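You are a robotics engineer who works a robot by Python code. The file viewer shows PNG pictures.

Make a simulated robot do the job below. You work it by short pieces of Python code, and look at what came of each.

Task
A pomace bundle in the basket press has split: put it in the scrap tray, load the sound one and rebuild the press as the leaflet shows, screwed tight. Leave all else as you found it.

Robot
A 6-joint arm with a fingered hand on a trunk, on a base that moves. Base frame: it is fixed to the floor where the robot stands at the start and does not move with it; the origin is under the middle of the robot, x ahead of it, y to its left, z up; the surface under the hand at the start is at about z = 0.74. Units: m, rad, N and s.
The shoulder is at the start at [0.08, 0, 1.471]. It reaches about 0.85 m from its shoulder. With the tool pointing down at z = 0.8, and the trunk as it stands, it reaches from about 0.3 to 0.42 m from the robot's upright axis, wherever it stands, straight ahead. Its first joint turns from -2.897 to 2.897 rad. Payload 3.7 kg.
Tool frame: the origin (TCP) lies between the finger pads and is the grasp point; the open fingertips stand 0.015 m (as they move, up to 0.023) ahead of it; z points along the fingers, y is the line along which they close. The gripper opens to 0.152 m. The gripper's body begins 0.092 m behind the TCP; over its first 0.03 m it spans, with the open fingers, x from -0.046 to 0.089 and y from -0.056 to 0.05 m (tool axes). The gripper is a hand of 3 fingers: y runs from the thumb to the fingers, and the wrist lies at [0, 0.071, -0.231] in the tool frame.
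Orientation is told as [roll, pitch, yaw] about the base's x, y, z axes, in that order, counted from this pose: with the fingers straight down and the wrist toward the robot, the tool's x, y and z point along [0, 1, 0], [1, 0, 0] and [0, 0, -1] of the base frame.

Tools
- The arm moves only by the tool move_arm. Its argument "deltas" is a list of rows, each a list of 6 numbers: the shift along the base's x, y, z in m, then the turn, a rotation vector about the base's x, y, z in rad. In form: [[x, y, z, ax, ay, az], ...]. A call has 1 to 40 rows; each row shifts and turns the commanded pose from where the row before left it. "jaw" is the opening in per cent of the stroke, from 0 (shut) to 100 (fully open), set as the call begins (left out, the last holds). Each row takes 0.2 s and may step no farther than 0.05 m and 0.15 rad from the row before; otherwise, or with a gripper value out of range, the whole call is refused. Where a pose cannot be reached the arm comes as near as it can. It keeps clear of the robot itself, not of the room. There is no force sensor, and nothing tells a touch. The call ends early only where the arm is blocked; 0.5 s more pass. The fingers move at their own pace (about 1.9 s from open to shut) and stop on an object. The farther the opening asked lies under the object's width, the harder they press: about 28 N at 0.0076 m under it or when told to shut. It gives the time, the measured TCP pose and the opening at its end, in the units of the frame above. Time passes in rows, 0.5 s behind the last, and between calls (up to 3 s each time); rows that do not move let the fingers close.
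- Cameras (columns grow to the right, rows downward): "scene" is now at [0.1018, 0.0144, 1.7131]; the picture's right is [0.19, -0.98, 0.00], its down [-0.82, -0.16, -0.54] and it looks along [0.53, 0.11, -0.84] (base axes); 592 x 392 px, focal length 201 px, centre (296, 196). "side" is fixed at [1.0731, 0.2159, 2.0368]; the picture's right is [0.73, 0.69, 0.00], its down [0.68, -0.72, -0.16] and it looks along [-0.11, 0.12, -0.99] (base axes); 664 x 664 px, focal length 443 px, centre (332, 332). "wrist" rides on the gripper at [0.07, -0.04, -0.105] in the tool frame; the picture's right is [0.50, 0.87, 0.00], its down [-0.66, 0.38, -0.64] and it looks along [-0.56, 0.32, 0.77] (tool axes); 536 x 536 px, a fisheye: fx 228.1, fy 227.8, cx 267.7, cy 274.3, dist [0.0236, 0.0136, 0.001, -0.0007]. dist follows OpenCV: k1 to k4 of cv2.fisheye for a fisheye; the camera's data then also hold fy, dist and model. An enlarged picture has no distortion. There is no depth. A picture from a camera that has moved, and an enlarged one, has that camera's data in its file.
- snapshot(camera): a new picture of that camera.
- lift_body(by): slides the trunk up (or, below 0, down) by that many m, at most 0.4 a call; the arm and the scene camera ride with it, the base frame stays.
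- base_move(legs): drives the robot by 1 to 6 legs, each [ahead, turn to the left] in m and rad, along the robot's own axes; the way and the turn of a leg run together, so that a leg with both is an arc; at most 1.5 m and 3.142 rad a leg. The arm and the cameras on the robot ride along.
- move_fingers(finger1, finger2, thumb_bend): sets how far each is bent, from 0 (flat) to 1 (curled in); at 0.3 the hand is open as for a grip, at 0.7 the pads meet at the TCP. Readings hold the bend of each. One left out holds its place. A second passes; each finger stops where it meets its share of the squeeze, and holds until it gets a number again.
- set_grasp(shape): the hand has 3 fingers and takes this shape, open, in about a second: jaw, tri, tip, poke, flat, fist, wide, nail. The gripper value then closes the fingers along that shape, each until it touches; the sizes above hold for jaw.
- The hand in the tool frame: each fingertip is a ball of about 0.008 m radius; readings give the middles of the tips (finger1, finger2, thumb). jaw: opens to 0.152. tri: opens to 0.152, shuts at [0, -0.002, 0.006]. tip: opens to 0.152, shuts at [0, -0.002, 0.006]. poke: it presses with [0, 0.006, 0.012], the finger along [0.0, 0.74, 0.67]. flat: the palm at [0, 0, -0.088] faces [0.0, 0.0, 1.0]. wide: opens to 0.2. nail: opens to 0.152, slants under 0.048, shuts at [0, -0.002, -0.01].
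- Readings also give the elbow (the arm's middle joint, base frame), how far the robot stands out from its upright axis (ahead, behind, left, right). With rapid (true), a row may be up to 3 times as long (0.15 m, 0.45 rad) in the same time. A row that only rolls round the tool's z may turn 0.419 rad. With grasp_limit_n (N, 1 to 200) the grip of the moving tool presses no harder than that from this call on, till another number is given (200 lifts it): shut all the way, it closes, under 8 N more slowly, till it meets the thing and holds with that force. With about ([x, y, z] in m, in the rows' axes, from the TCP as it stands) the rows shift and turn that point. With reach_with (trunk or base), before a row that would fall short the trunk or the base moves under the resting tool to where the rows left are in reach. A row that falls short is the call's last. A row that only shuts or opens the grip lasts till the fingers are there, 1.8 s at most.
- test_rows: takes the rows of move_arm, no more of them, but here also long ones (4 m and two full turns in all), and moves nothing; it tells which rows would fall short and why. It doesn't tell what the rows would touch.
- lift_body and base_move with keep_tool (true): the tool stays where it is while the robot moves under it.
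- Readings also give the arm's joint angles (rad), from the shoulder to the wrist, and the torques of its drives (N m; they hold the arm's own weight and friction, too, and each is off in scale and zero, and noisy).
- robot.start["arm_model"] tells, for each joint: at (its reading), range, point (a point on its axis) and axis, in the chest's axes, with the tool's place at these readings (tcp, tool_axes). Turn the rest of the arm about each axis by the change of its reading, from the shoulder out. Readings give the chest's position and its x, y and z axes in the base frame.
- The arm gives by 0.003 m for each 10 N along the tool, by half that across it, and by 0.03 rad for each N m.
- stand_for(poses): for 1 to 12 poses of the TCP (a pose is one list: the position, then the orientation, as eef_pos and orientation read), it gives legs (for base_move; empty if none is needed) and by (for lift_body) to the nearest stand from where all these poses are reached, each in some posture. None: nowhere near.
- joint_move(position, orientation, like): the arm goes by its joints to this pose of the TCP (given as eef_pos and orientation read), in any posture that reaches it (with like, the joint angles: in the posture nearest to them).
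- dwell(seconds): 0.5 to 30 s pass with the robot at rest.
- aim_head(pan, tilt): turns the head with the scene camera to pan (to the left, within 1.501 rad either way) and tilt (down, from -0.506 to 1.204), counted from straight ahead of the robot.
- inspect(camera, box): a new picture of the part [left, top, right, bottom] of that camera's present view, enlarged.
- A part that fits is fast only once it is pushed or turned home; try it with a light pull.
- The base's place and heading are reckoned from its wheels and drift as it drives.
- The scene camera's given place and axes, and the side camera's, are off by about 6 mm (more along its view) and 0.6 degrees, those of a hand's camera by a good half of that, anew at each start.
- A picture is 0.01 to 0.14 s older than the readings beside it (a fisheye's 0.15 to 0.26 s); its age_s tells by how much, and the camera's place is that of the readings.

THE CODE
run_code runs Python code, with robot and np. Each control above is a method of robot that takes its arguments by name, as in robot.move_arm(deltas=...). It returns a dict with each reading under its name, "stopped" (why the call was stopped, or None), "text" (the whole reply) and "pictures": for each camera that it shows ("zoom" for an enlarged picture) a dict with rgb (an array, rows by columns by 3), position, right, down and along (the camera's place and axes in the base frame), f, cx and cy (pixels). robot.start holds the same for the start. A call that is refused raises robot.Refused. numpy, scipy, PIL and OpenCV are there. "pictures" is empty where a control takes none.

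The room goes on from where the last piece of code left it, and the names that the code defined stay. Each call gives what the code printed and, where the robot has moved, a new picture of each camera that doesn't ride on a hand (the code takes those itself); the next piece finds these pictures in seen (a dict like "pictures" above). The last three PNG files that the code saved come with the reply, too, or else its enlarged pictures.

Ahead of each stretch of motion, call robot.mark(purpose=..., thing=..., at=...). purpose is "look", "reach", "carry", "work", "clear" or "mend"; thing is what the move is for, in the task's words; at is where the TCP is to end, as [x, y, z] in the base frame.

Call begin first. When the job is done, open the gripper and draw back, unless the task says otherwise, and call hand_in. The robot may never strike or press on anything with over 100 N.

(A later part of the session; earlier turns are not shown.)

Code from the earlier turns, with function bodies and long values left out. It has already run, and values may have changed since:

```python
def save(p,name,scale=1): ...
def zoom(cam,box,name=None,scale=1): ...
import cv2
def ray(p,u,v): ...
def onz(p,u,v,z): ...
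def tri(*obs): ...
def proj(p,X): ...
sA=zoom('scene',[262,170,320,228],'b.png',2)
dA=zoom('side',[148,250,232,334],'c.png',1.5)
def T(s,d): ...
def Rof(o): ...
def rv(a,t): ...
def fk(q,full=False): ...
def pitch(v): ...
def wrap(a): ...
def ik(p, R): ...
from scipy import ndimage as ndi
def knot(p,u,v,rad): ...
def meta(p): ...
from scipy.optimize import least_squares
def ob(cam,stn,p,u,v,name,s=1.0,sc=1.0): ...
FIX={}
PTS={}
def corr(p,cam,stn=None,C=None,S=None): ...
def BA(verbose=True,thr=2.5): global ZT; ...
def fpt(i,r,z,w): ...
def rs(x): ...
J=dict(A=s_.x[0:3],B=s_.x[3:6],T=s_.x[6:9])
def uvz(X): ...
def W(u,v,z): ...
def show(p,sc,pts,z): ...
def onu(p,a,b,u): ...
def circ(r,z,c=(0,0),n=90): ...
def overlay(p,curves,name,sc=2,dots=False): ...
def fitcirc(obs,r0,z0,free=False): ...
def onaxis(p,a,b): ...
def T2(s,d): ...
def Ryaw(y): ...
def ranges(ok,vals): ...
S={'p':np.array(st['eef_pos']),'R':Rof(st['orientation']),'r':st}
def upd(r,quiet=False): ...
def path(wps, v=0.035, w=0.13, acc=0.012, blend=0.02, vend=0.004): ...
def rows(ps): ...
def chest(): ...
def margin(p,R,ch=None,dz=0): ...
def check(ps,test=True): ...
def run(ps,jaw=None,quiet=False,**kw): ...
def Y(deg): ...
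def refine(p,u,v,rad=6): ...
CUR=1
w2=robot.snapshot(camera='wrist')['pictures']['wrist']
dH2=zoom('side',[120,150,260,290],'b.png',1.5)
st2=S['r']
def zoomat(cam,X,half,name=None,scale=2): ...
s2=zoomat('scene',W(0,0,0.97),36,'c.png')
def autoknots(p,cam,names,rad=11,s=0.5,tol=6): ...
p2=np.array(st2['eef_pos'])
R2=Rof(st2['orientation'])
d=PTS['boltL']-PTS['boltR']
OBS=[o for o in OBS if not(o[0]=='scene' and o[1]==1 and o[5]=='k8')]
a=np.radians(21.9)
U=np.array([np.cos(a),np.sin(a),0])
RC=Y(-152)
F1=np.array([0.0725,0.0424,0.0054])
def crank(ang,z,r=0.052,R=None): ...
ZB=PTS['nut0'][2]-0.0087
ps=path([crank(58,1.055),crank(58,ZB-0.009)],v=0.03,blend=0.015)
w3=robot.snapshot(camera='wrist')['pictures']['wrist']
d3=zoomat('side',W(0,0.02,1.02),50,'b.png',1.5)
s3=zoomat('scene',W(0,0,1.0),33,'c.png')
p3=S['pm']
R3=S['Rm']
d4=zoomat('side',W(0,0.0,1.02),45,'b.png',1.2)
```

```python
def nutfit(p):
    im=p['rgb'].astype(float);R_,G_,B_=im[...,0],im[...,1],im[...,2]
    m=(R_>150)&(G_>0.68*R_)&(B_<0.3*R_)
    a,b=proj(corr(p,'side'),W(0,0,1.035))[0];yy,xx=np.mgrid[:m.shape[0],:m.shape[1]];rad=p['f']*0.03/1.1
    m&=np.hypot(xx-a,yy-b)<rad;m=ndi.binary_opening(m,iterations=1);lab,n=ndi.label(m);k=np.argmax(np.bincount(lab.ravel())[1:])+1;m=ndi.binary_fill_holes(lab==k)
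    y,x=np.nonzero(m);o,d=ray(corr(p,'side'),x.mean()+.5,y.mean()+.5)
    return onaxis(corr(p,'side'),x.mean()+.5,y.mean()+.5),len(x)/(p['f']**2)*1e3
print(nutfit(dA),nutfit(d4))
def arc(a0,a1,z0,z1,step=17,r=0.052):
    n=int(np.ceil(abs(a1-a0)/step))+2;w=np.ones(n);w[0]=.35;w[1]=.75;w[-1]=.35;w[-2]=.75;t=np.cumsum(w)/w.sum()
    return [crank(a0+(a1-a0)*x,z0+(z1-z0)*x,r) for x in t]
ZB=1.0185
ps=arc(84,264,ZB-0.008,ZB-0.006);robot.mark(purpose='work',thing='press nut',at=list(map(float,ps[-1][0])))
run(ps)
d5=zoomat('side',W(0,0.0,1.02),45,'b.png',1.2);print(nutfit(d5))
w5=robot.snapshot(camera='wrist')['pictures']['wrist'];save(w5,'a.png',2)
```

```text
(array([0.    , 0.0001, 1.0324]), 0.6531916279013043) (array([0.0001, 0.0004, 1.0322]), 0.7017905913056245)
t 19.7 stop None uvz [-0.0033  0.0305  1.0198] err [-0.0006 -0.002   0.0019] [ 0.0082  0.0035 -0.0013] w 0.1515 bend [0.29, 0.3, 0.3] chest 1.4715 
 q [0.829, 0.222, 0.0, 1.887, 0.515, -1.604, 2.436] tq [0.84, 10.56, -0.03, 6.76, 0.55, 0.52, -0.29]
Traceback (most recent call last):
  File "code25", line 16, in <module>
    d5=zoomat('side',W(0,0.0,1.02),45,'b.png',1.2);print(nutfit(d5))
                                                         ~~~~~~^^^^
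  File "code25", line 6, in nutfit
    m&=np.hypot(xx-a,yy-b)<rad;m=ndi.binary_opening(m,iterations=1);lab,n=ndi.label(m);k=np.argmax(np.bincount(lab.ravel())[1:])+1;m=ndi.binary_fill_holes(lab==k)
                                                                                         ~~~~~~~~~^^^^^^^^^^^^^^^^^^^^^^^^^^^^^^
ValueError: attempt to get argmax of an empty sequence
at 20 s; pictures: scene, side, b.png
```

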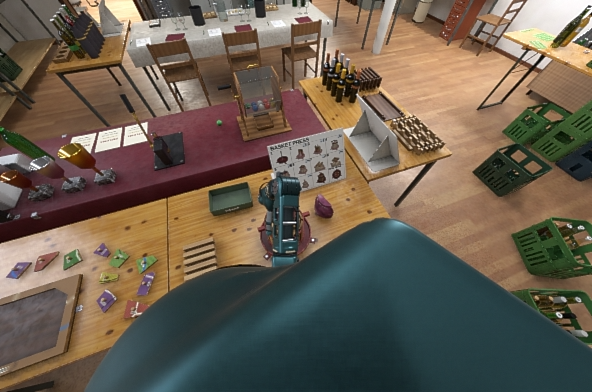

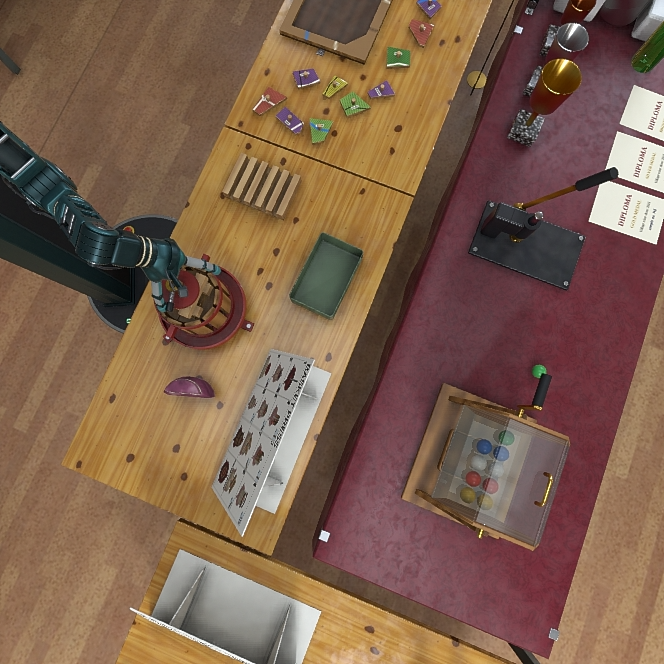

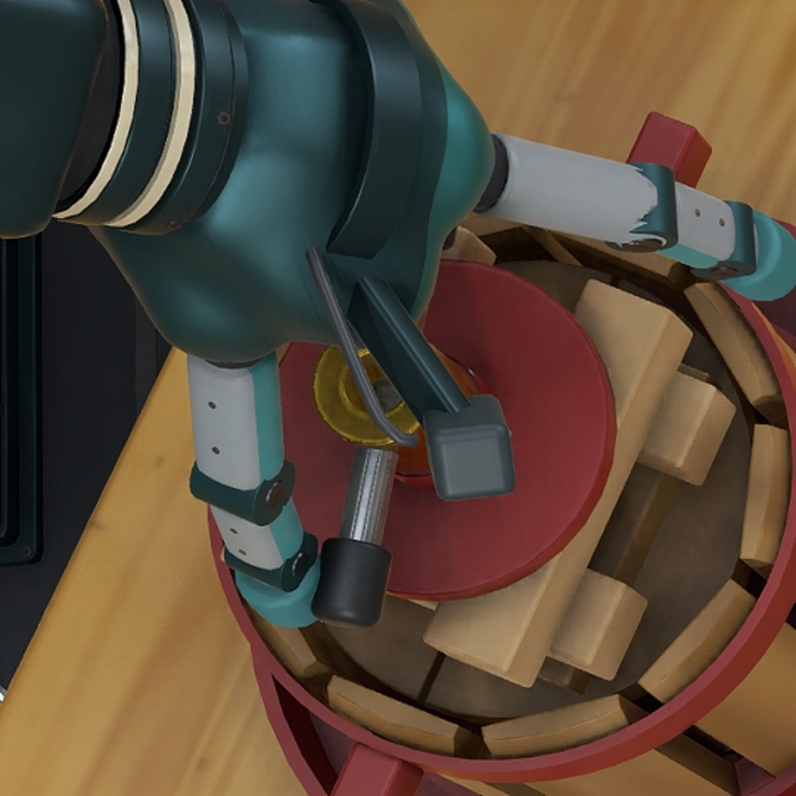

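```python
w5=robot.snapshot(camera='wrist')['pictures']['wrist'];save(w5,'a.png',2)
def wzoom(X,half,name=None,scale=1.5):
    p=robot.snapshot(camera='wrist')['pictures']['wrist'];a,b=proj(corr(p,'wrist'),X)[0]
    return zoom('wrist',[int(max(0,a-half)),int(max(0,b-half)),int(min(536,a+half)),int(min(536,b+half))],name,scale)
w5z=wzoom(W(0,0,1.02),60,'b.png');print(meta(w5z))
```

```text
{'position': array([0.6845, 0.1718, 1.124 ]), 'right': array([-0.1773, -0.9841, -0.0054]), 'down': array([-0.7505,  0.1317,  0.6477]), 'along': array([-0.6367,  0.1189, -0.7619]), 'f': 901.5, 'cx': 79.2, 'cy': 456.7, 'age_s': 0.175}
at 20 s; pictures: a.png, b.png
```

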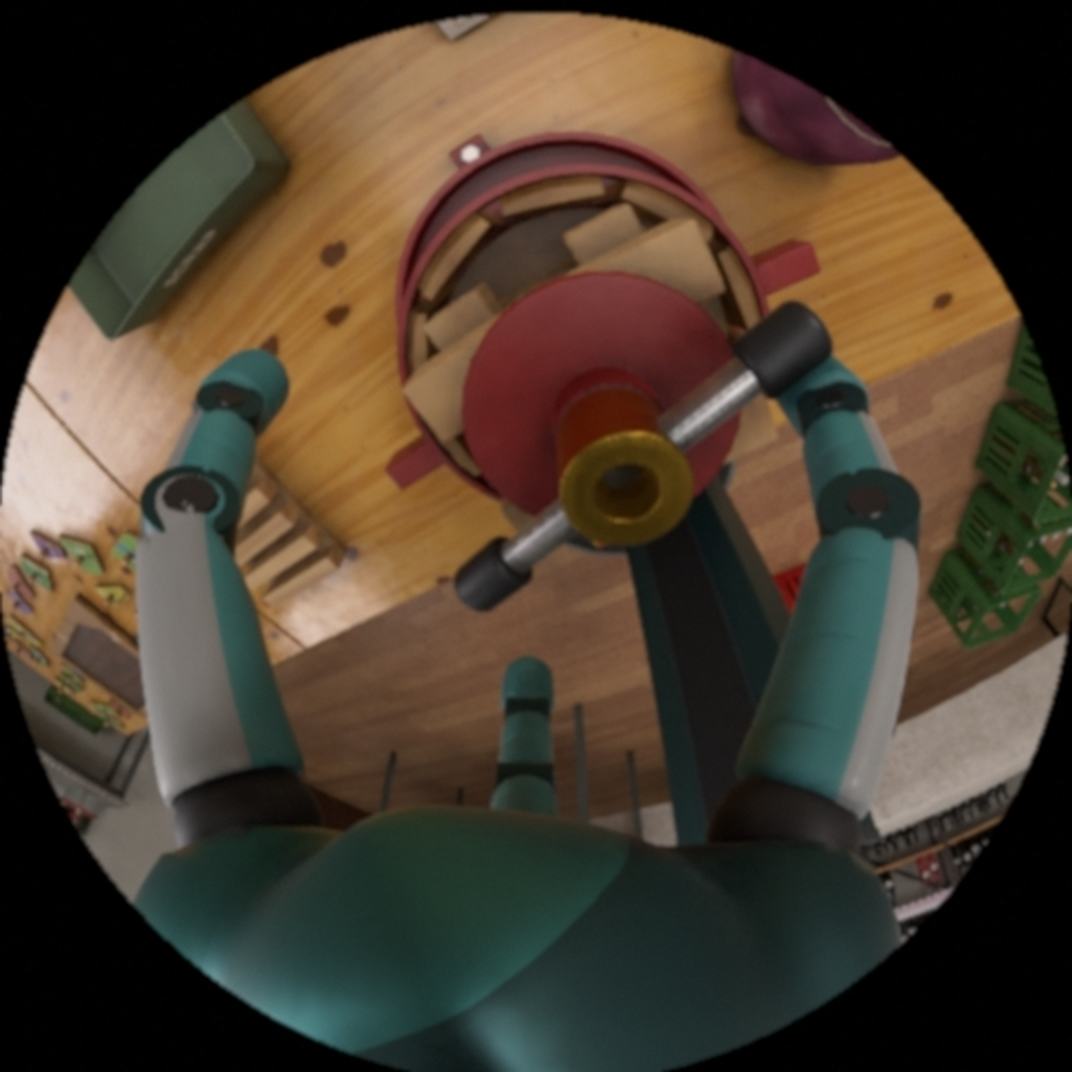

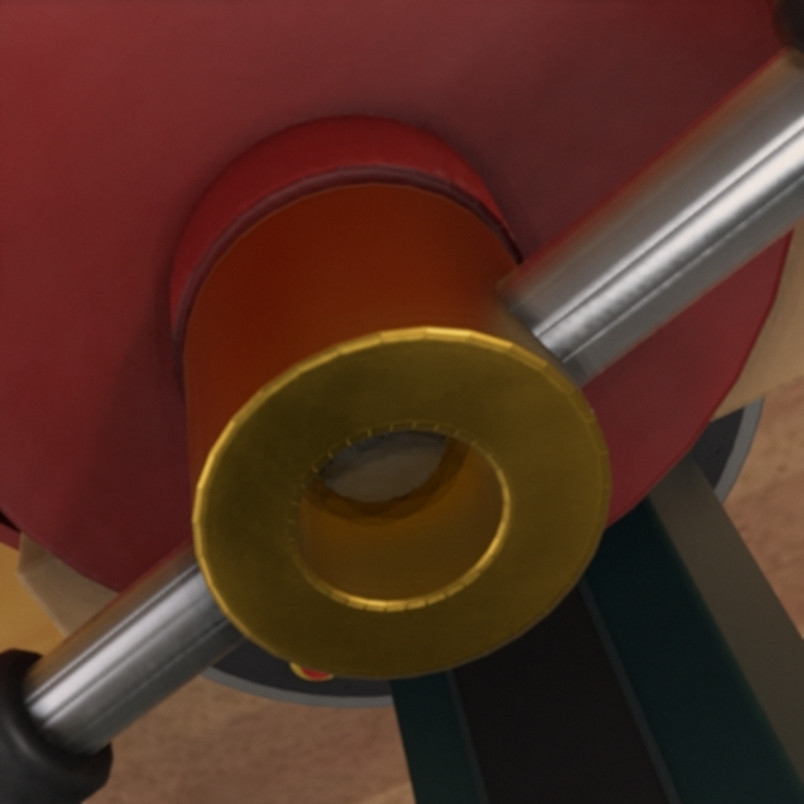

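```python
wa=zoom('wrist',[205,50,385,230],'a.png',2)
wb=zoom('wrist',[140,100,290,250],'b.png',2)
for n in ['k5','k6','k15']:
    z=wzoom(PTS[n],30);autoknots(z,'wrist',[n],rad=100,s=2.0,tol=40)
```

```text
k5 [ 0.8 -4.9] k6 [-0.1 -5.9]
at 20 s; pictures: a.png, b.png
```

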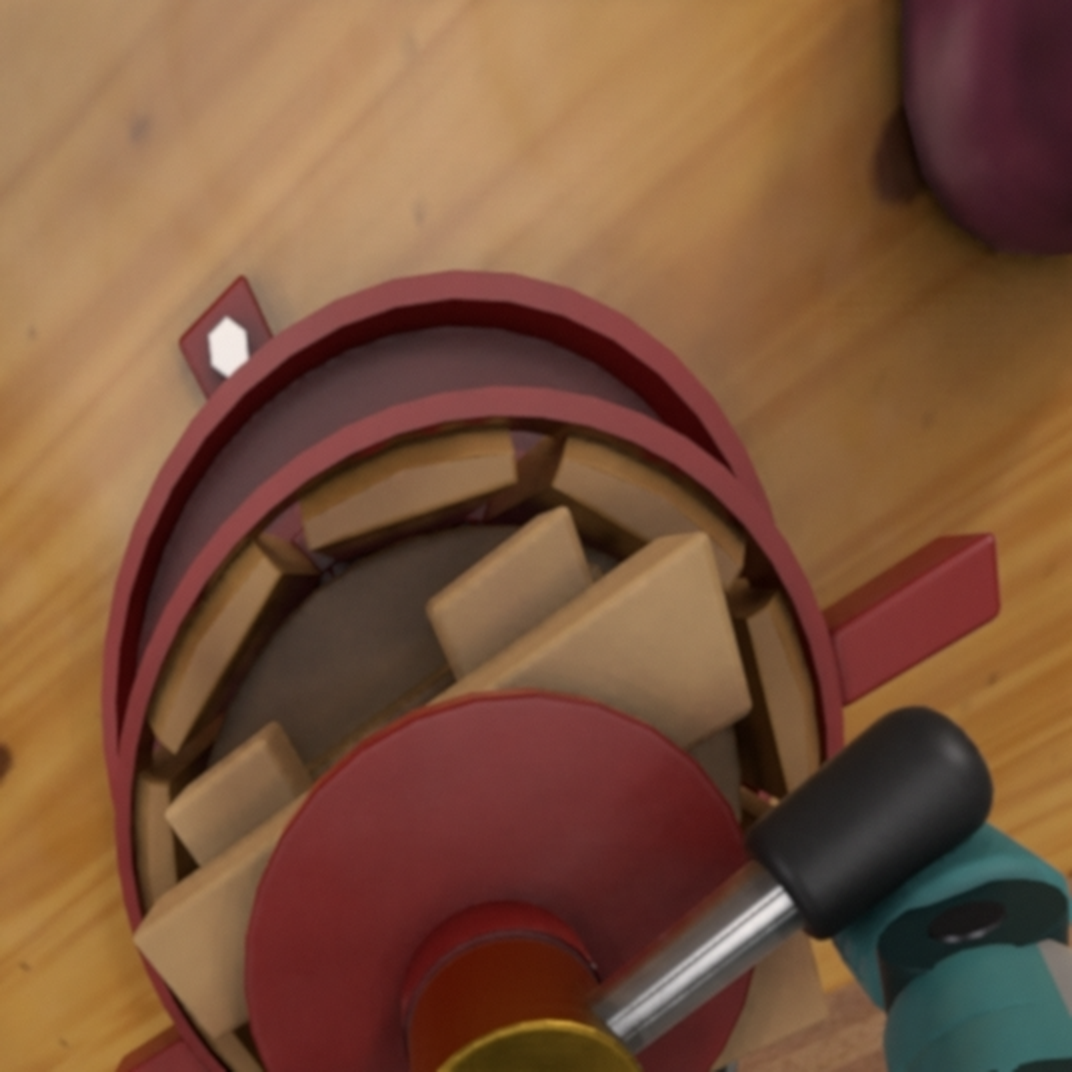

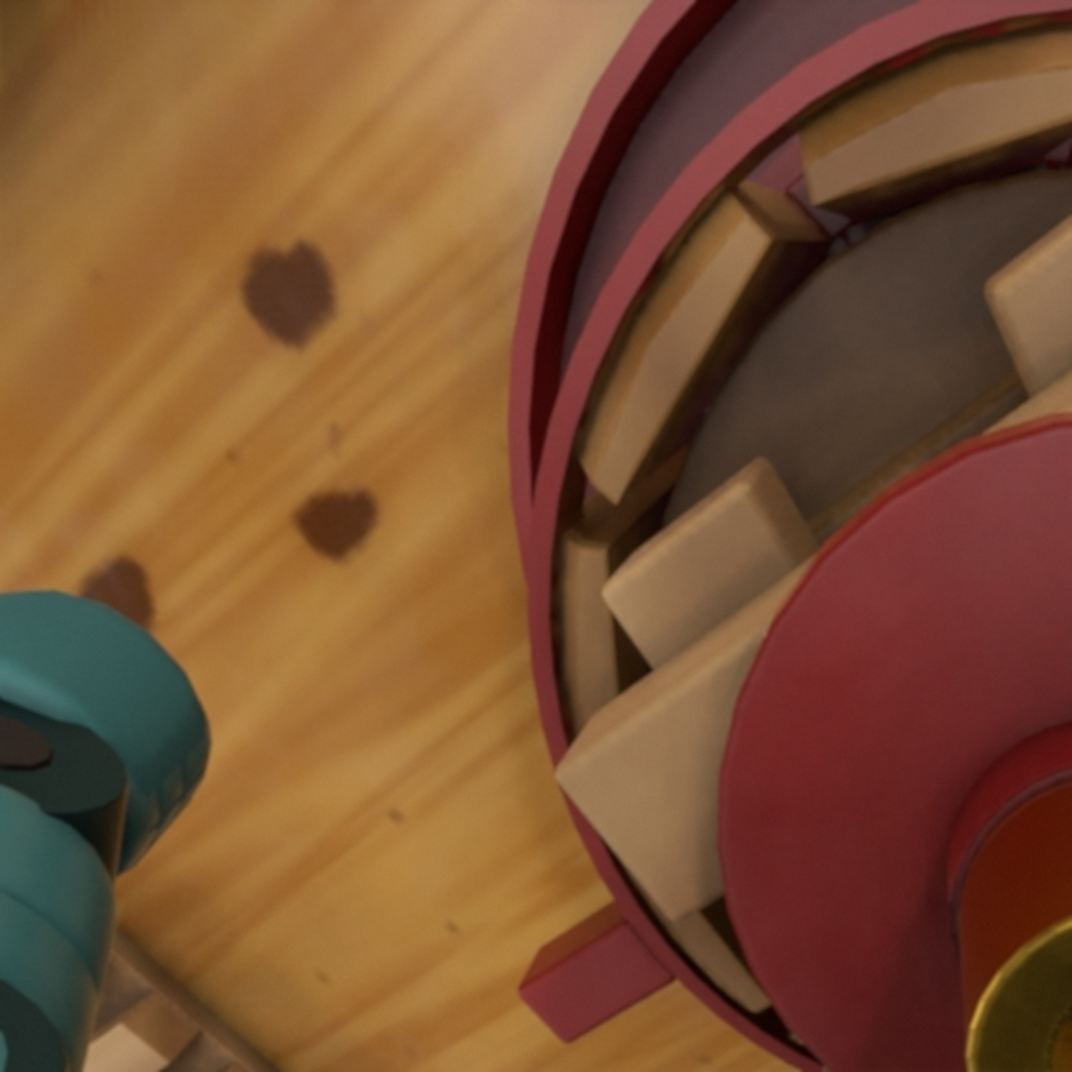

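```python
for n,uv in dict(boltF=(229,347),f_pm=(705,533),f_mm=(751,708),f_pp=(134,941),f_mp=(217,1037),st1=(310,551),st2=(517,482),lug3=(995,535),lug4=(1000,610)).items(): ob('wrist',1,wa,*uv,n,1.5,2)
for n,uv in dict(lug2=(519,992),lug1=(568,1042),st3=(775,240),st4=(617,505)).items(): ob('wrist',1,wb,*uv,n,1.5,2)
for n,uv in dict(f_pp=(688,311),f_mp=(575,268),f_mm=(353,752),f_pm=(474,797),st3=(780,640),st4=(799,463),st1=(766,668),st2=(641,808)).items(): ob('side',0,dA,*uv,n,2,1.5)
ob('wrist',1,w3,950,213,'f_pm',0.8,2);ob('scene',1,s2,683,250,'f_pm',1,2);ob('scene',1,s2,411,331,'f_pp',1.5,2)
ob('scene',1,s2,857,340,'lug3',1,2);ob('scene',1,s2,866,364,'lug4',1,2);ob('scene',0,sA,864,221,'lug3',1,2);ob('scene',0,sA,872,249,'lug4',1,2)
BA()
for k in ['nut0','ubn1','ubn2','f_pm','f_mm','f_pp','f_mp','st1','st2','st3','st4','lug1','lug2','lug3','lug4','boltL','boltR','boltF']: print(k,PTS[k],uvz(PTS[k]))
print('wrist nut',onaxis(corr(w5z,'wrist'),400/1.5,513/1.5))
```

```text
rms 0.6392682729973898 table 0.7423354564391311
{'side': array([ 0.0073,  0.0031, -0.0103, -0.0053, -0.0021,  0.0016]), 'scene': array([ 0.001 ,  0.005 , -0.0116, -0.0002,  0.0023,  0.0054]), 'wrist': array([ 0.0027,  0.0033, -0.0012,  0.0034, -0.0003, -0.0065])} {0: array([-0.0016,  0.0023,  0.005 ])}
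  out side 0 nut0 [3.0118 2.0533]
  out side 0 ubn1 [-2.2184 -3.1097]
nut0 [0.6182 0.158  1.0258] [-0.0001 -0.0004  1.0258]
ubn1 [0.5536 0.1934 0.9781] [-0.0468  0.0565  0.9781]
ubn2 [0.597  0.0899 0.9765] [-0.0451 -0.0557  0.9765]
f_pm [0.6791 0.1219 0.9736] [ 0.043  -0.0567  0.9736]
f_mm [0.6555 0.1127 0.9764] [ 0.0177 -0.0564  0.9764]
f_pp [0.637  0.2261 0.9766] [0.0428 0.0558 0.9766]
f_mp [0.6143 0.2161 0.9779] [0.0181 0.055  0.9779]
st1 [0.6883 0.1826 0.9302] [ 0.0742 -0.0038  0.9302]
st2 [0.6911 0.1426 0.93  ] [ 0.0618 -0.0419  0.93  ]
st3 [0.686  0.1886 0.9296] [0.0743 0.0027 0.9296]
st4 [0.6604 0.2195 0.9304] [0.0621 0.0409 0.9304]
lug1 [0.5666 0.2653 0.9237] [-0.0079  0.1184  0.9237]
lug2 [0.5803 0.2713 0.9233] [0.007  0.1188 0.9233]
lug3 [0.6675 0.0499 0.9234] [ 0.0054 -0.1191  0.9234]
lug4 [0.6552 0.0457 0.9247] [-0.0076 -0.1184  0.9247]
boltL [0.5083 0.2431 0.7518] [-0.0703  0.1195  0.7518]
boltR [0.597  0.02   0.7522] [-0.0712 -0.1205  0.7522]
boltF [0.7464 0.2093 0.7541] [ 0.138  -0.0007  0.7541]
wrist nut [-0.0001 -0.0003  1.0322]
at 20 s; pictures: none, as the robot has not moved
```

```python
print(meta(w5)['position'],meta(wa)['position'],meta(w5)['along'],wa['along'])
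def remap(src,dst):
    H,Wd=dst['rgb'].shape[:2];yy,xx=np.mgrid[:H,:Wd]+0.5
    d=((xx-dst['cx'])/dst['f'])[...,None]*dst['right']+((yy-dst['cy'])/dst['f'])[...,None]*dst['down']+dst['along']
    uv=proj(src,src['position']+d.reshape(-1,3)).reshape(H,Wd,2).astype(np.float32)-0.5
    return cv2.remap(src['rgb'],uv[...,0],uv[...,1],cv2.INTER_CUBIC)
for box in ([205,50,385,230],[140,100,290,250],[380,120,480,220],[40,110,140,210],[260,190,370,300],[430,190,510,270]):
    z=zoom('wrist',box);a=remap(w5,z);g=lambda x:cv2.GaussianBlur(cv2.cvtColor(x,cv2.COLOR_RGB2GRAY).astype(np.float32),(0,0),3)
    _,M=cv2.findTransformECC(g(z['rgb']),g(a),np.eye(2,3,dtype=np.float32),cv2.MOTION_TRANSLATION)
    print(box,round(z['f']),M[:,2])
for o in OBS:
    if o[0]=='wrist': print(o[1],o[5],round(o[2]['f']),(proj(corr(o[2],o[0],o[1]),PTS[o[5]])[0]-o[3:5])/o[2]['f']*1000,np.linalg.norm(PTS[o[5]]-o[2]['position']).round(3))
```

```text
[0.6845 0.1718 1.124 ] [0.6845 0.1718 1.124 ] [-0.6367  0.1189 -0.7619] [-0.6367  0.1189 -0.7619]
[205, 50, 385, 230] 384 [-0.1517  0.4369]
[140, 100, 290, 250] 562 [0.3391 0.4708]
[380, 120, 480, 220] 516 [0.4317 0.1188]
[40, 110, 140, 210] 294 [55.6713 45.2197]
[260, 190, 370, 300] 1000 [-0.1335  1.2183]
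[430, 190, 510, 270] 592 [2.2622 0.4888]
0 k4 228 [-1.479  -0.1771] 0.406
0 k8 228 [-1.7806 -1.7392] 0.686
0 k15 228 [1.0246 0.2893] 0.696
0 r1 228 [3.8107 4.846 ] 0.267
0 r2 228 [-0.6323 -2.6719] 0.274
0 r3 228 [ 0.6524 -4.6388] 0.37
0 h0A-1 228 [-0.7257 -0.7518] 0.077
0 h0B-1 228 [-0.6027 -1.2996] 0.106
0 h2A1 228 [-2.5884 -0.0582] 0.083
0 h2B1 228 [-2.5393 -0.8595] 0.112
0 k6 228 [-1.949   0.9807] 0.445
0 k5 228 [-2.1637  1.2203] 0.435
0 k4 228 [-0.3152  0.3059] 0.45
0 k3 228 [-1.3485  1.2468] 0.492
0 boltL 228 [-0.3786  0.2923] 0.428
0 boltF 228 [-1.7226  2.2627] 0.455
0 lug2 228 [6.1372 4.0801] 0.248
0 lug1 228 [ 4.3466 -2.2737] 0.249
0 ubn1 228 [-1.6018 -5.1309] 0.222
0 boltL 228 [ 0.2508 -0.165 ] 0.339
1 k3 228 [-0.2897 -1.2663] 0.494
1 k4 228 [ 0.7242 -1.424 ] 0.451
1 k5 228 [-0.0353 -1.5891] 0.437
1 k6 228 [-0.2903 -2.327 ] 0.446
1 boltL 228 [ 0.9597 -0.0159] 0.429
1 boltF 228 [-1.7677 -0.196 ] 0.456
1 lug2 228 [3.5074 4.4975] 0.249
1 lug1 228 [ 2.091  -0.1364] 0.25
1 ubn1 228 [ 0.3851 -5.6937] 0.221
1 k4 228 [-1.2796  0.5811] 0.411
1 k5 228 [ 5.0709 -2.8899] 0.388
1 k6 228 [ 1.7953 -2.5659] 0.386
1 nut0 228 [0.2862 3.3146] 0.162
1 boltF 228 [ 3.0734 -4.4967] 0.38
1 k5 1266 [0.0855 1.1544] 0.423
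1 k6 1035 [0.6609 1.9227] 0.417
1 boltF 384 [-0.6261  2.8264] 0.377
1 f_pm 384 [-3.5581 -2.5886] 0.159
1 f_mm 384 [0.9178 0.9289] 0.162
1 f_pp 384 [ 1.4424 -2.4433] 0.164
1 f_mp 384 [0.5504 2.5589] 0.168
1 st1 384 [-0.0613  0.0238] 0.194
1 st2 384 [0.8983 0.0733] 0.196
1 lug3 384 [-0.7211  0.5677] 0.235
1 lug4 384 [-0.4471 -0.1172] 0.238
1 lug2 562 [-3.6052 -1.1237] 0.247
1 lug1 562 [-1.8335  0.804 ] 0.251
1 st3 562 [-0.7914  0.3745] 0.195
1 st4 562 [ 0.3398 -0.4524] 0.201
1 f_pm 228 [-1.5616  5.3893] 0.213
at 20 s; pictures: 100_zoom.png, 101_zoom.png, 102_zoom.png
```

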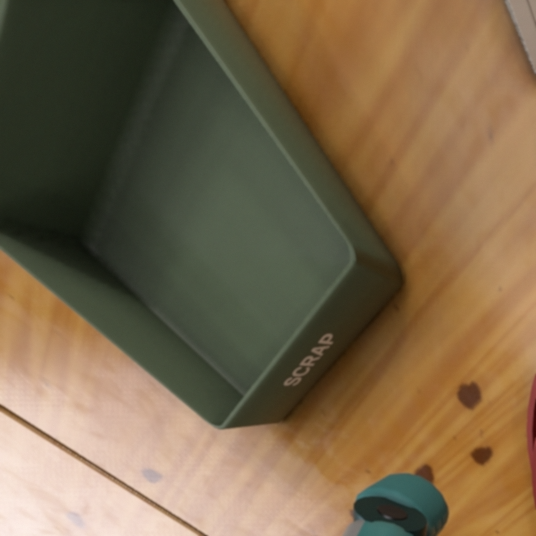

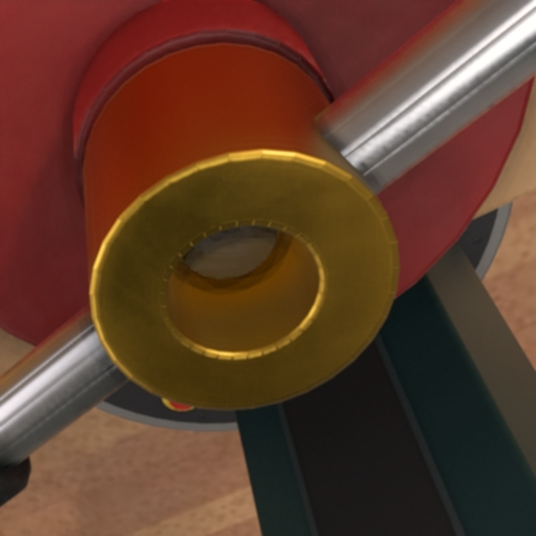

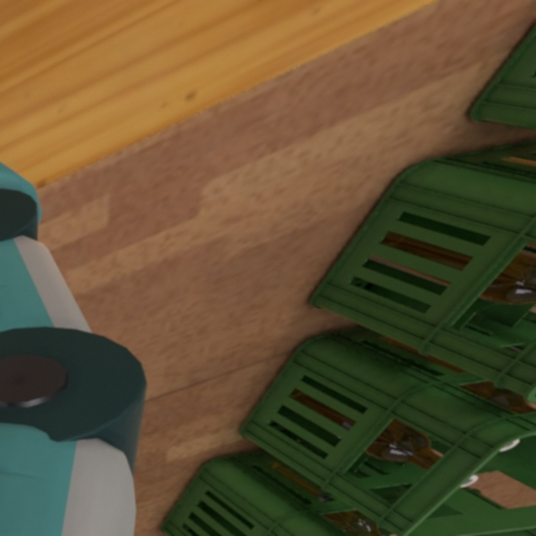

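```python
OBS=[o for o in OBS if not(o[0]=='wrist' and o[5]=='nut0')]
BA();print(PTS['nut0'],uvz(PTS['nut0']))
C=np.array([0.6172,0.1577,0])
ps=arc(264,624,ZB-0.006,ZB-0.001,step=20);robot.mark(purpose='work',thing='press nut',at=list(map(float,ps[-1][0])))
run(ps)
w6z=zoom('wrist',[245,165,385,305],'b.png',1.5)
w6=robot.snapshot(camera='wrist')['pictures']['wrist'];save(w6,'a.png',1.5)
```

```text
rms 0.5867015216262524 table 0.7418635871781422
{'side': array([ 0.0067,  0.0024, -0.0112, -0.0058, -0.0013,  0.0009]), 'scene': array([ 0.0013,  0.0046, -0.012 , -0.0007,  0.002 ,  0.0049]), 'wrist': array([ 0.0028,  0.0028, -0.0011,  0.0027, -0.0002, -0.0075])} {0: array([-0.0017,  0.0022,  0.0049])}
  out side 0 ubn1 [-1.8508 -2.8607]
[0.6166 0.1576 1.0287] [-0.0017 -0.0002  1.0287]
t 24.2 stop None uvz [-0.0037  0.03    1.0218] err [-0.0007 -0.0026 -0.0011] [ 0.0082  0.0035 -0.0033] w 0.1514 bend [0.29, 0.3, 0.3] chest 1.4715 
 q [0.831, 0.22, 0.0, 1.904, 0.515, -1.618, 2.445] tq [0.61, 10.27, -0.16, 7.03, 0.7, 0.5, -0.26]
at 24 s; pictures: scene, side, b.png, a.png
```

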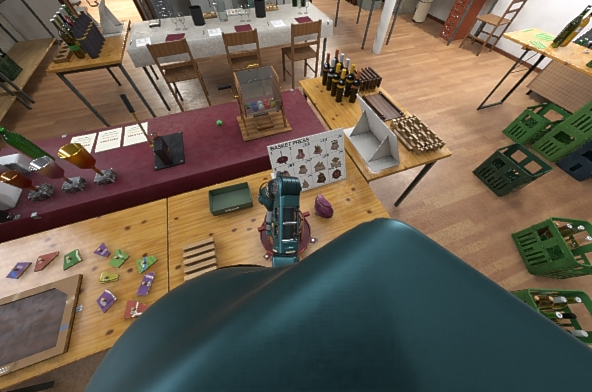

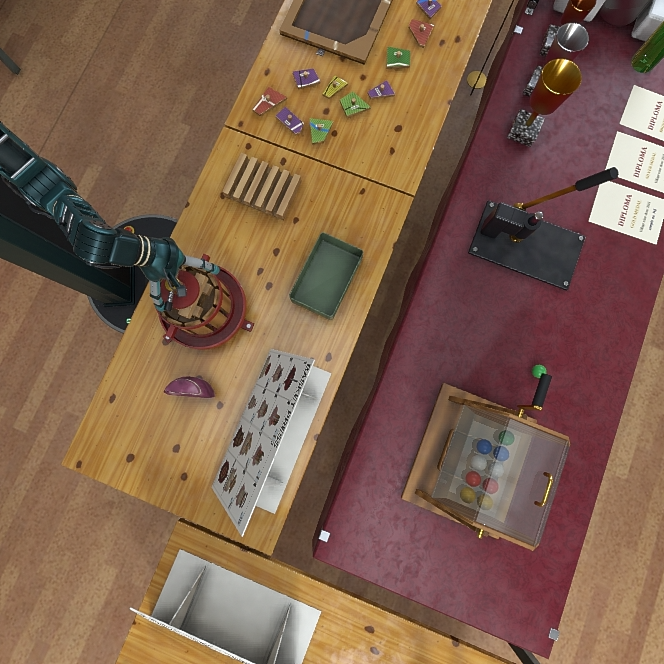

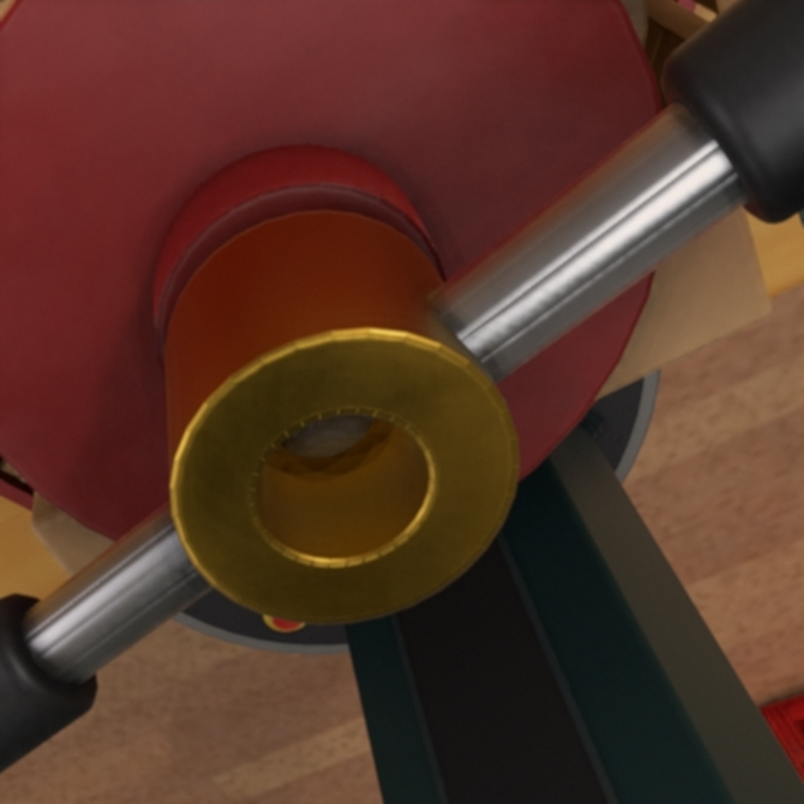

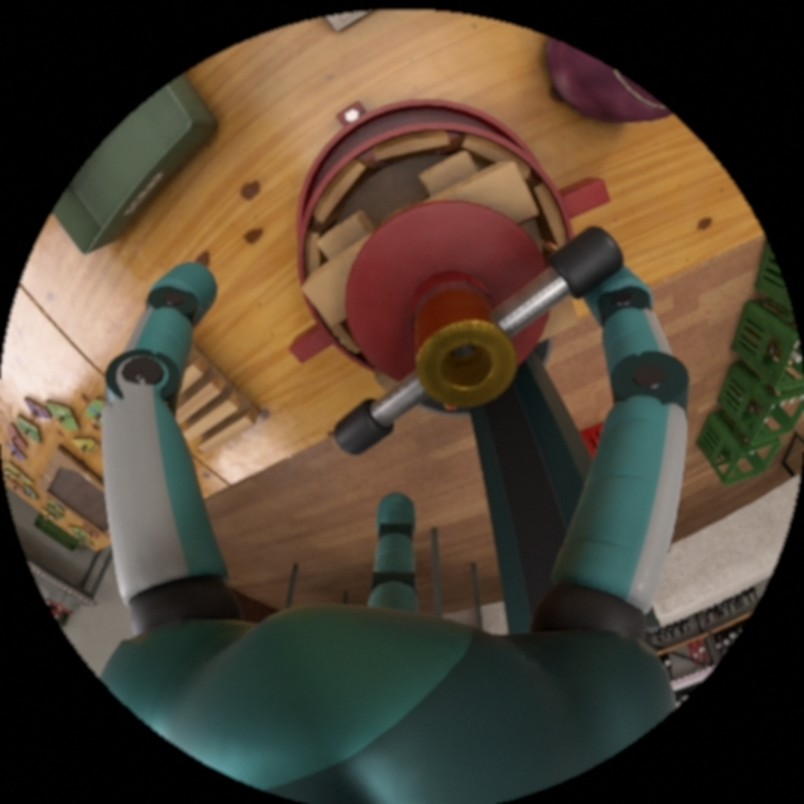

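```python
def circ_fit(p,pts,sc,r=None,c=None,x0=(0,0,1.03,0.017)):
    # horizontal circle: returns u,v,z,r (give r or c to fix them)
    def f(x):
        e=[np.linalg.norm(uvz(onz(p,a/sc,b/sc,x[2]))[:2]-x[:2])-x[3] for a,b in pts]
        if r is not None: e.append(10*(x[3]-r))
        if c is not None: e+=list(10*(x[:2]-c))
        return e
    return least_squares(f,x0,x_scale=.01).x
c5=corr(w5z,'wrist');c6=corr(w6z,'wrist')
n5=[(193,520),(420,327),(611,480),(385,678),(240,410),(560,370),(555,605),(250,640)]
n6=[(170,485),(360,328),(520,465),(330,624),(210,398),(480,365),(470,567),(215,590)]
print('top5',circ_fit(c5,n5,1.5,c=(0,0)),'top6',circ_fit(c6,n6,1.5,c=(0,0)))
print('top5',circ_fit(c5,n5,1.5,r=0.0168),'top6',circ_fit(c6,n6,1.5,r=0.0168))
print('bottom5',circ_fit(c5,[(370,183),(250,232),(470,212),(195,310)],1.5,r=0.0168,c=(0,0)))
print('bottom6',circ_fit(c6,[(325,211),(230,242),(410,240),(180,295)],1.5,r=0.0168,c=(0,0)))
print('boss5',circ_fit(c5,[(365,166),(245,213),(470,195),(183,310)],1.5,r=0.0177,c=(0,0)))
print('boss6',circ_fit(c6,[(315,186),(220,217),(410,217),(167,285)],1.5,r=0.0177,c=(0,0)))
```

```text
top5 [0.     0.     1.031  0.0173] top6 [-0.     -0.      1.0354  0.0173]
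top5 [ 0.0019 -0.0001  1.0337  0.0168] top6 [ 0.0018 -0.0007  1.0382  0.0168]
bottom5 [0.     0.     0.9999 0.0168]
bottom6 [-0.     -0.      1.0043  0.0168]
boss5 [0.     0.     0.9978 0.0177]
boss6 [-0.     -0.      0.9984  0.0177]
at 24 s; pictures: none, as the robot has not moved
```

```python
ps=arc(264,624,ZB-0.001,ZB+0.003,step=20);robot.mark(purpose='work',thing='press nut',at=list(map(float,ps[-1][0])))
run(ps)
w7z=zoom('wrist',[245,165,385,305],'b.png',1.5)
w7=robot.snapshot(camera='wrist')['pictures']['wrist'];save(w7,'a.png',1.5)
```

```text
t 28.7 stop None uvz [-0.0041  0.0294  1.0265] err [-0.0009 -0.0034 -0.0004] [ 0.0082  0.0035 -0.0053] w 0.1516 bend [0.28, 0.3, 0.3] chest 1.4715 
 q [0.834, 0.229, 0.0, 1.908, 0.517, -1.63, 2.449] tq [0.53, 10.58, 0.14, 6.48, 0.59, 0.54, -0.29]
at 29 s; pictures: scene, side, b.png, a.png
```

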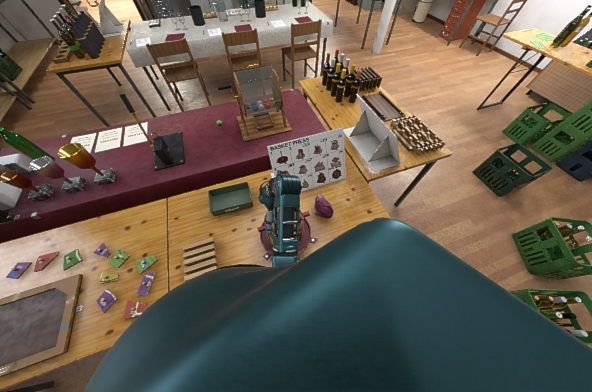

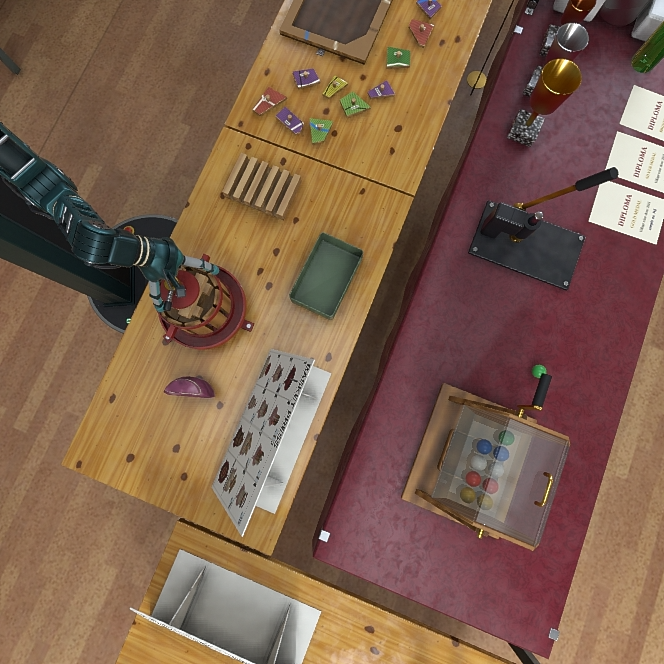

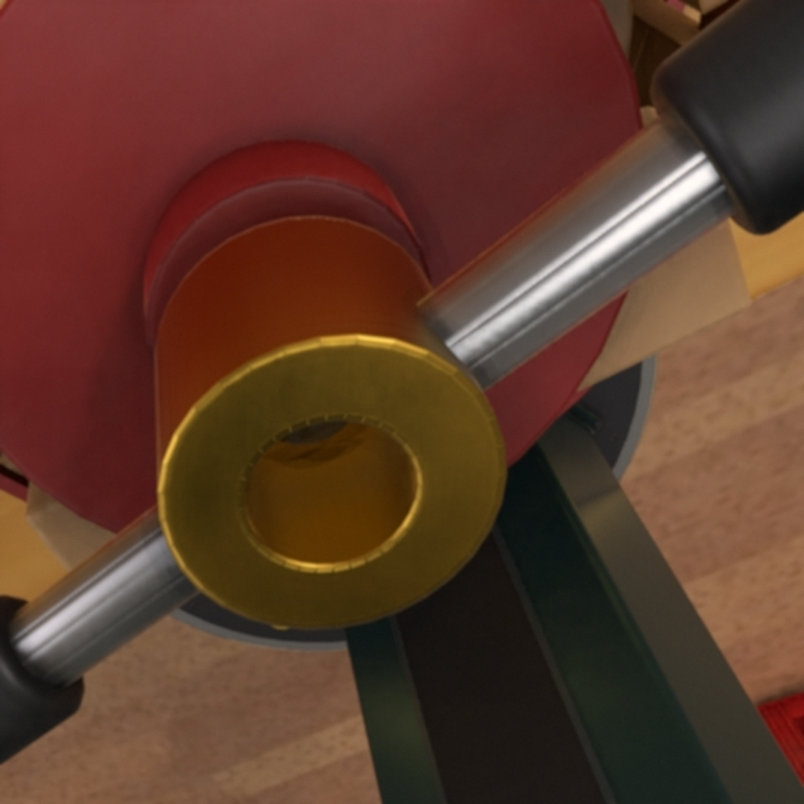

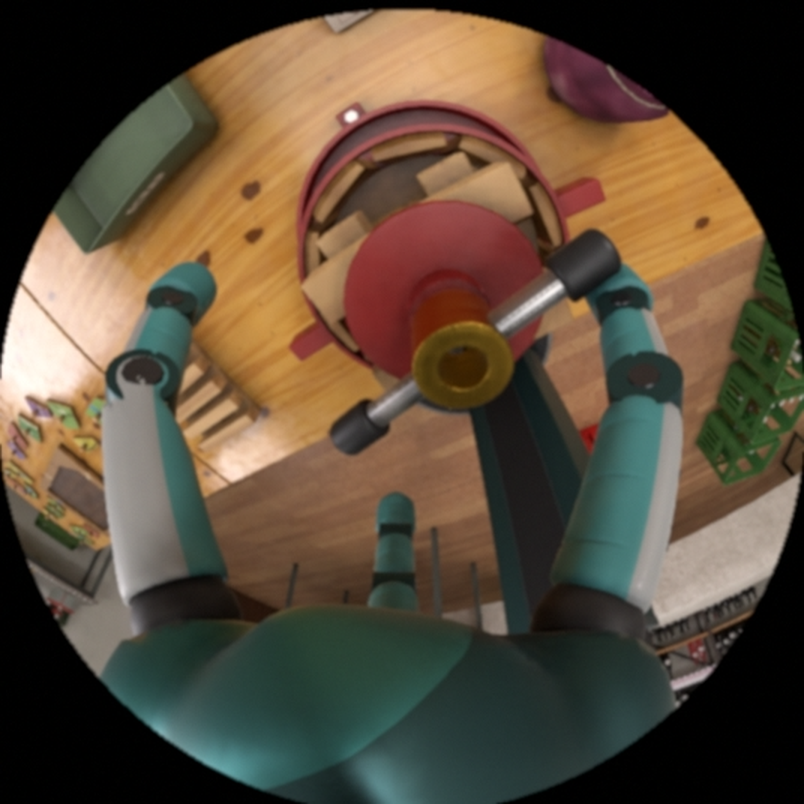

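```python
n7=[(159,490),(345,336),(507,470),(320,629),(200,403),(467,370),(457,572),(205,595)]
print('top7',circ_fit(corr(w7z,'wrist'),n7,1.5,c=(0,0)))
ps=arc(264,450,ZB+0.003,ZB+0.005,step=18);robot.mark(purpose='work',thing='press nut',at=list(map(float,ps[-1][0])))
run(ps);print(S['r']['fingertips'])
d8=zoomat('side',W(0,0.0,1.02),45,'b.png',1.2);print(nutfit(dA),nutfit(d8))
s8=zoomat('scene',W(0,0,1.02),20,'c.png');w8z=wzoom(W(0,0,1.025),55,'a.png')
```

```text
top7 [0.     0.     1.0401 0.0172]
t 31.7 stop None uvz [0.0021 0.1355 1.0292] err [-0.0011 -0.0009  0.0003] [ 0.0048  0.0025 -0.0003] w 0.1515 bend [0.31, 0.3, 0.3] chest 1.4715 
 q [0.529, 0.182, 0.0, 1.984, 0.356, -1.55, 2.69] tq [0.95, 10.05, -0.18, 5.79, 0.1, 0.21, -0.01]
[[0.0721, 0.0413, 0.007], [-0.0734, 0.0422, 0.0059], [0.0, -0.0838, 0.0062]]
(array([-0.0001, -0.0003,  1.03  ]), 0.6531916279013043) (array([-0.    , -0.0001,  1.0423]), 0.7007606117853628)
at 32 s; pictures: scene, side, b.png, c.png, a.png
```

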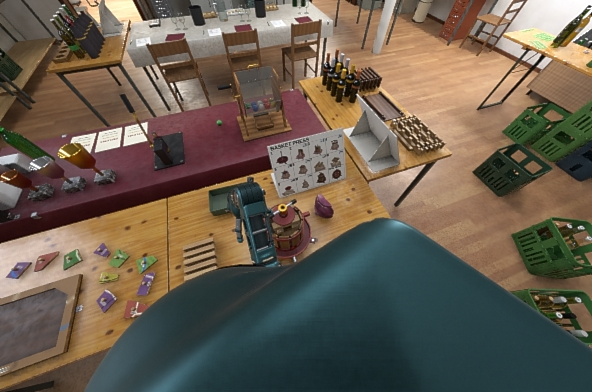

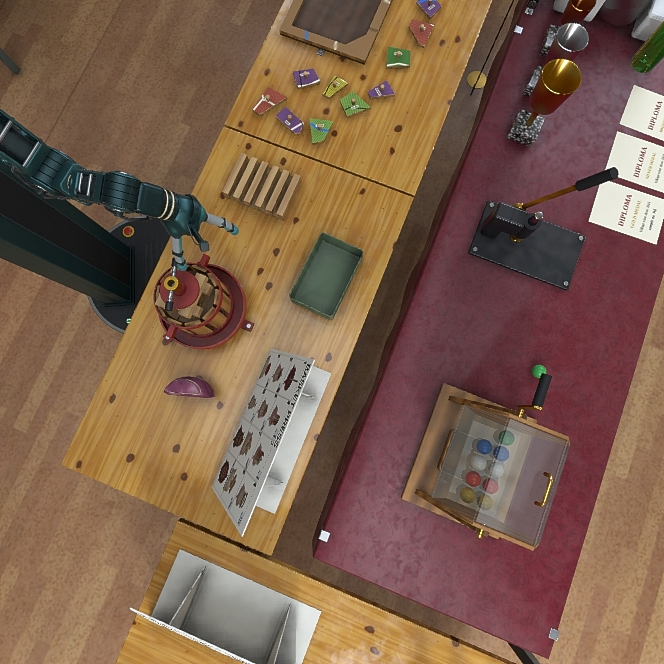

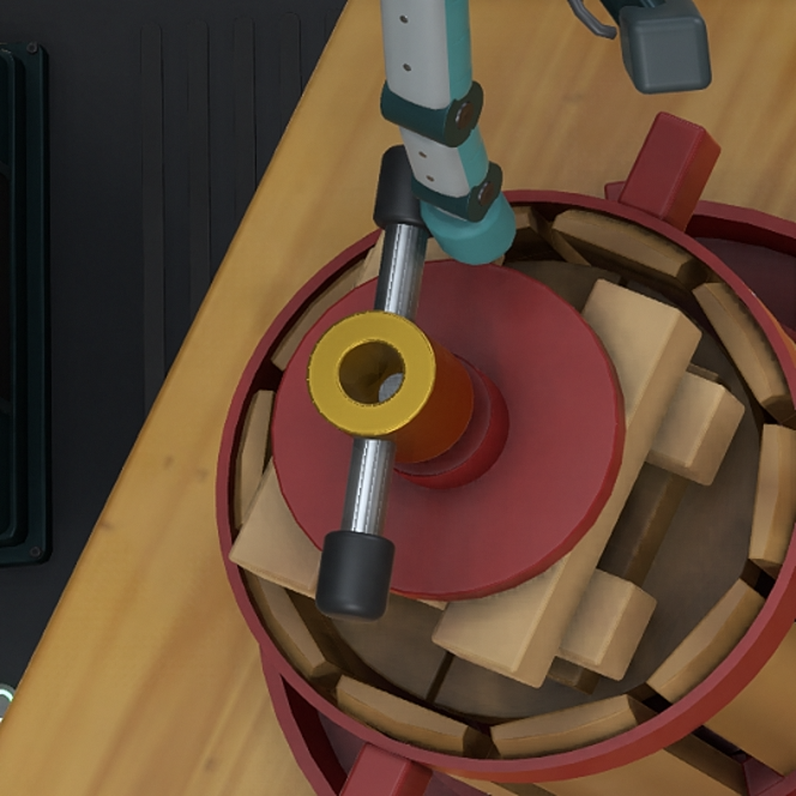

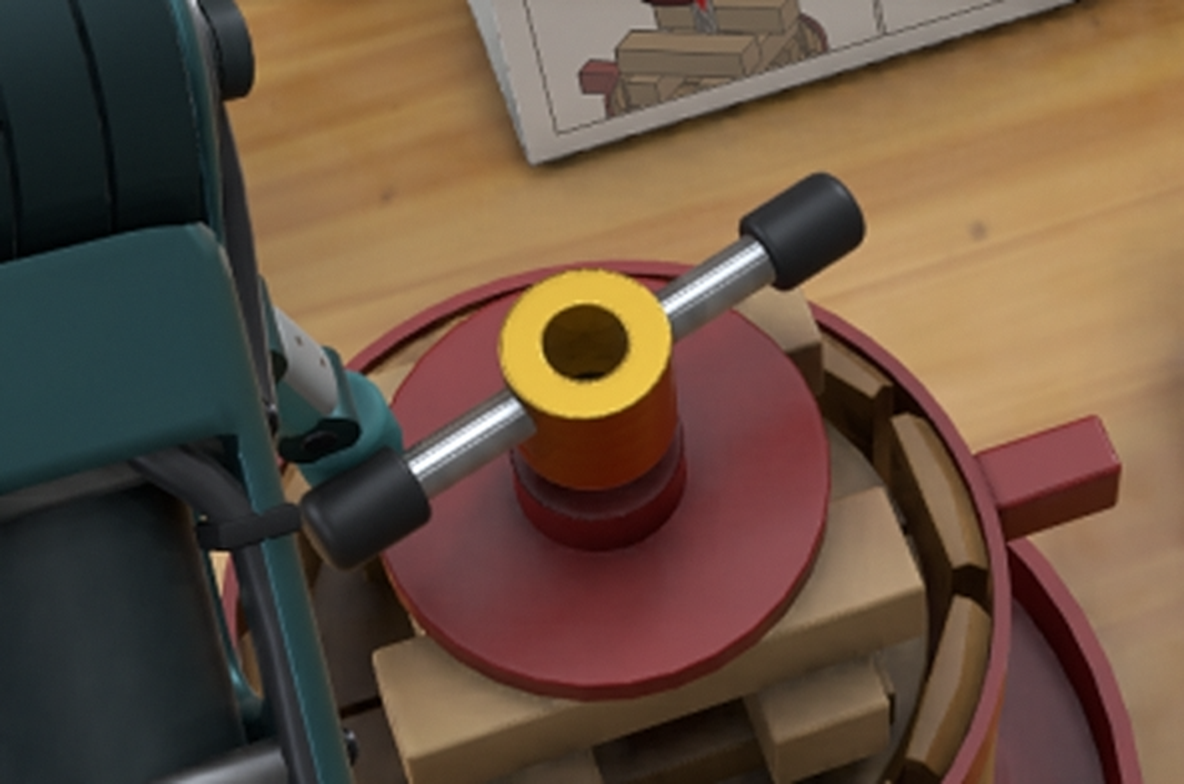

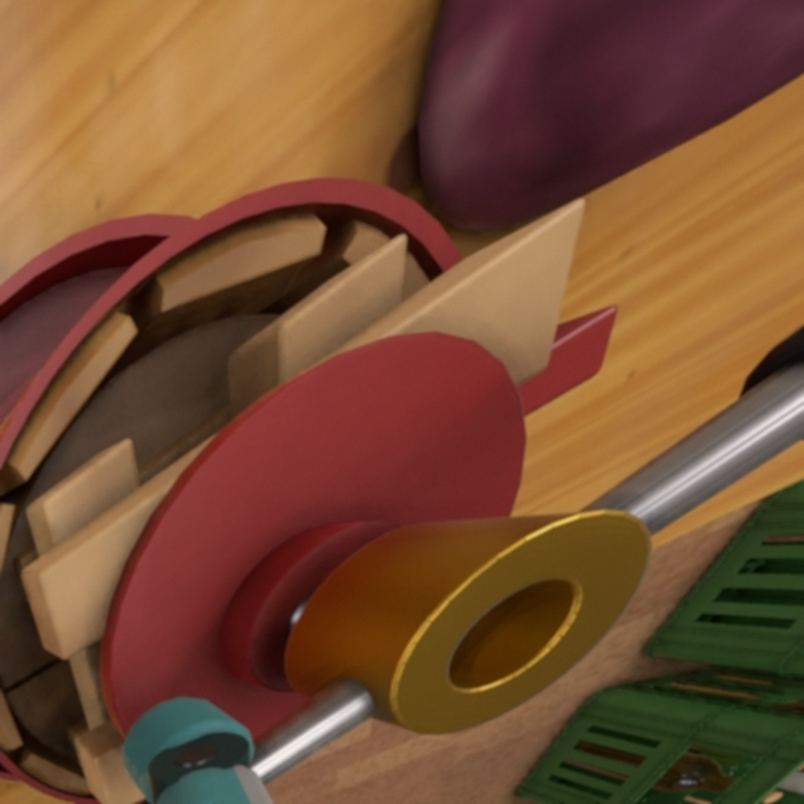

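```python
ps=arc(90,264,ZB+0.006,ZB+0.008,step=17);robot.mark(purpose='work',thing='press nut',at=list(map(float,ps[-1][0])))
run(ps);print(S['r']['fingertips'])
w9z=zoom('wrist',[245,165,385,305],'b.png',1.5)
```

```text
t 34.8 stop None uvz [-0.0028  0.0322  1.0326] err [-0.0007 -0.0003  0.0007] [ 0.0077  0.0014 -0.0033] w 0.1518 bend [0.28, 0.3, 0.3] chest 1.4715 
 q [0.827, 0.232, 0.0, 1.929, 0.513, -1.648, 2.466] tq [0.47, 10.69, -0.17, 6.37, 0.46, 0.56, -0.27]
[[0.0754, 0.0429, 0.0061], [-0.0734, 0.0422, 0.0059], [0.0, -0.0838, 0.0062]]
at 35 s; pictures: scene, side, b.png
```

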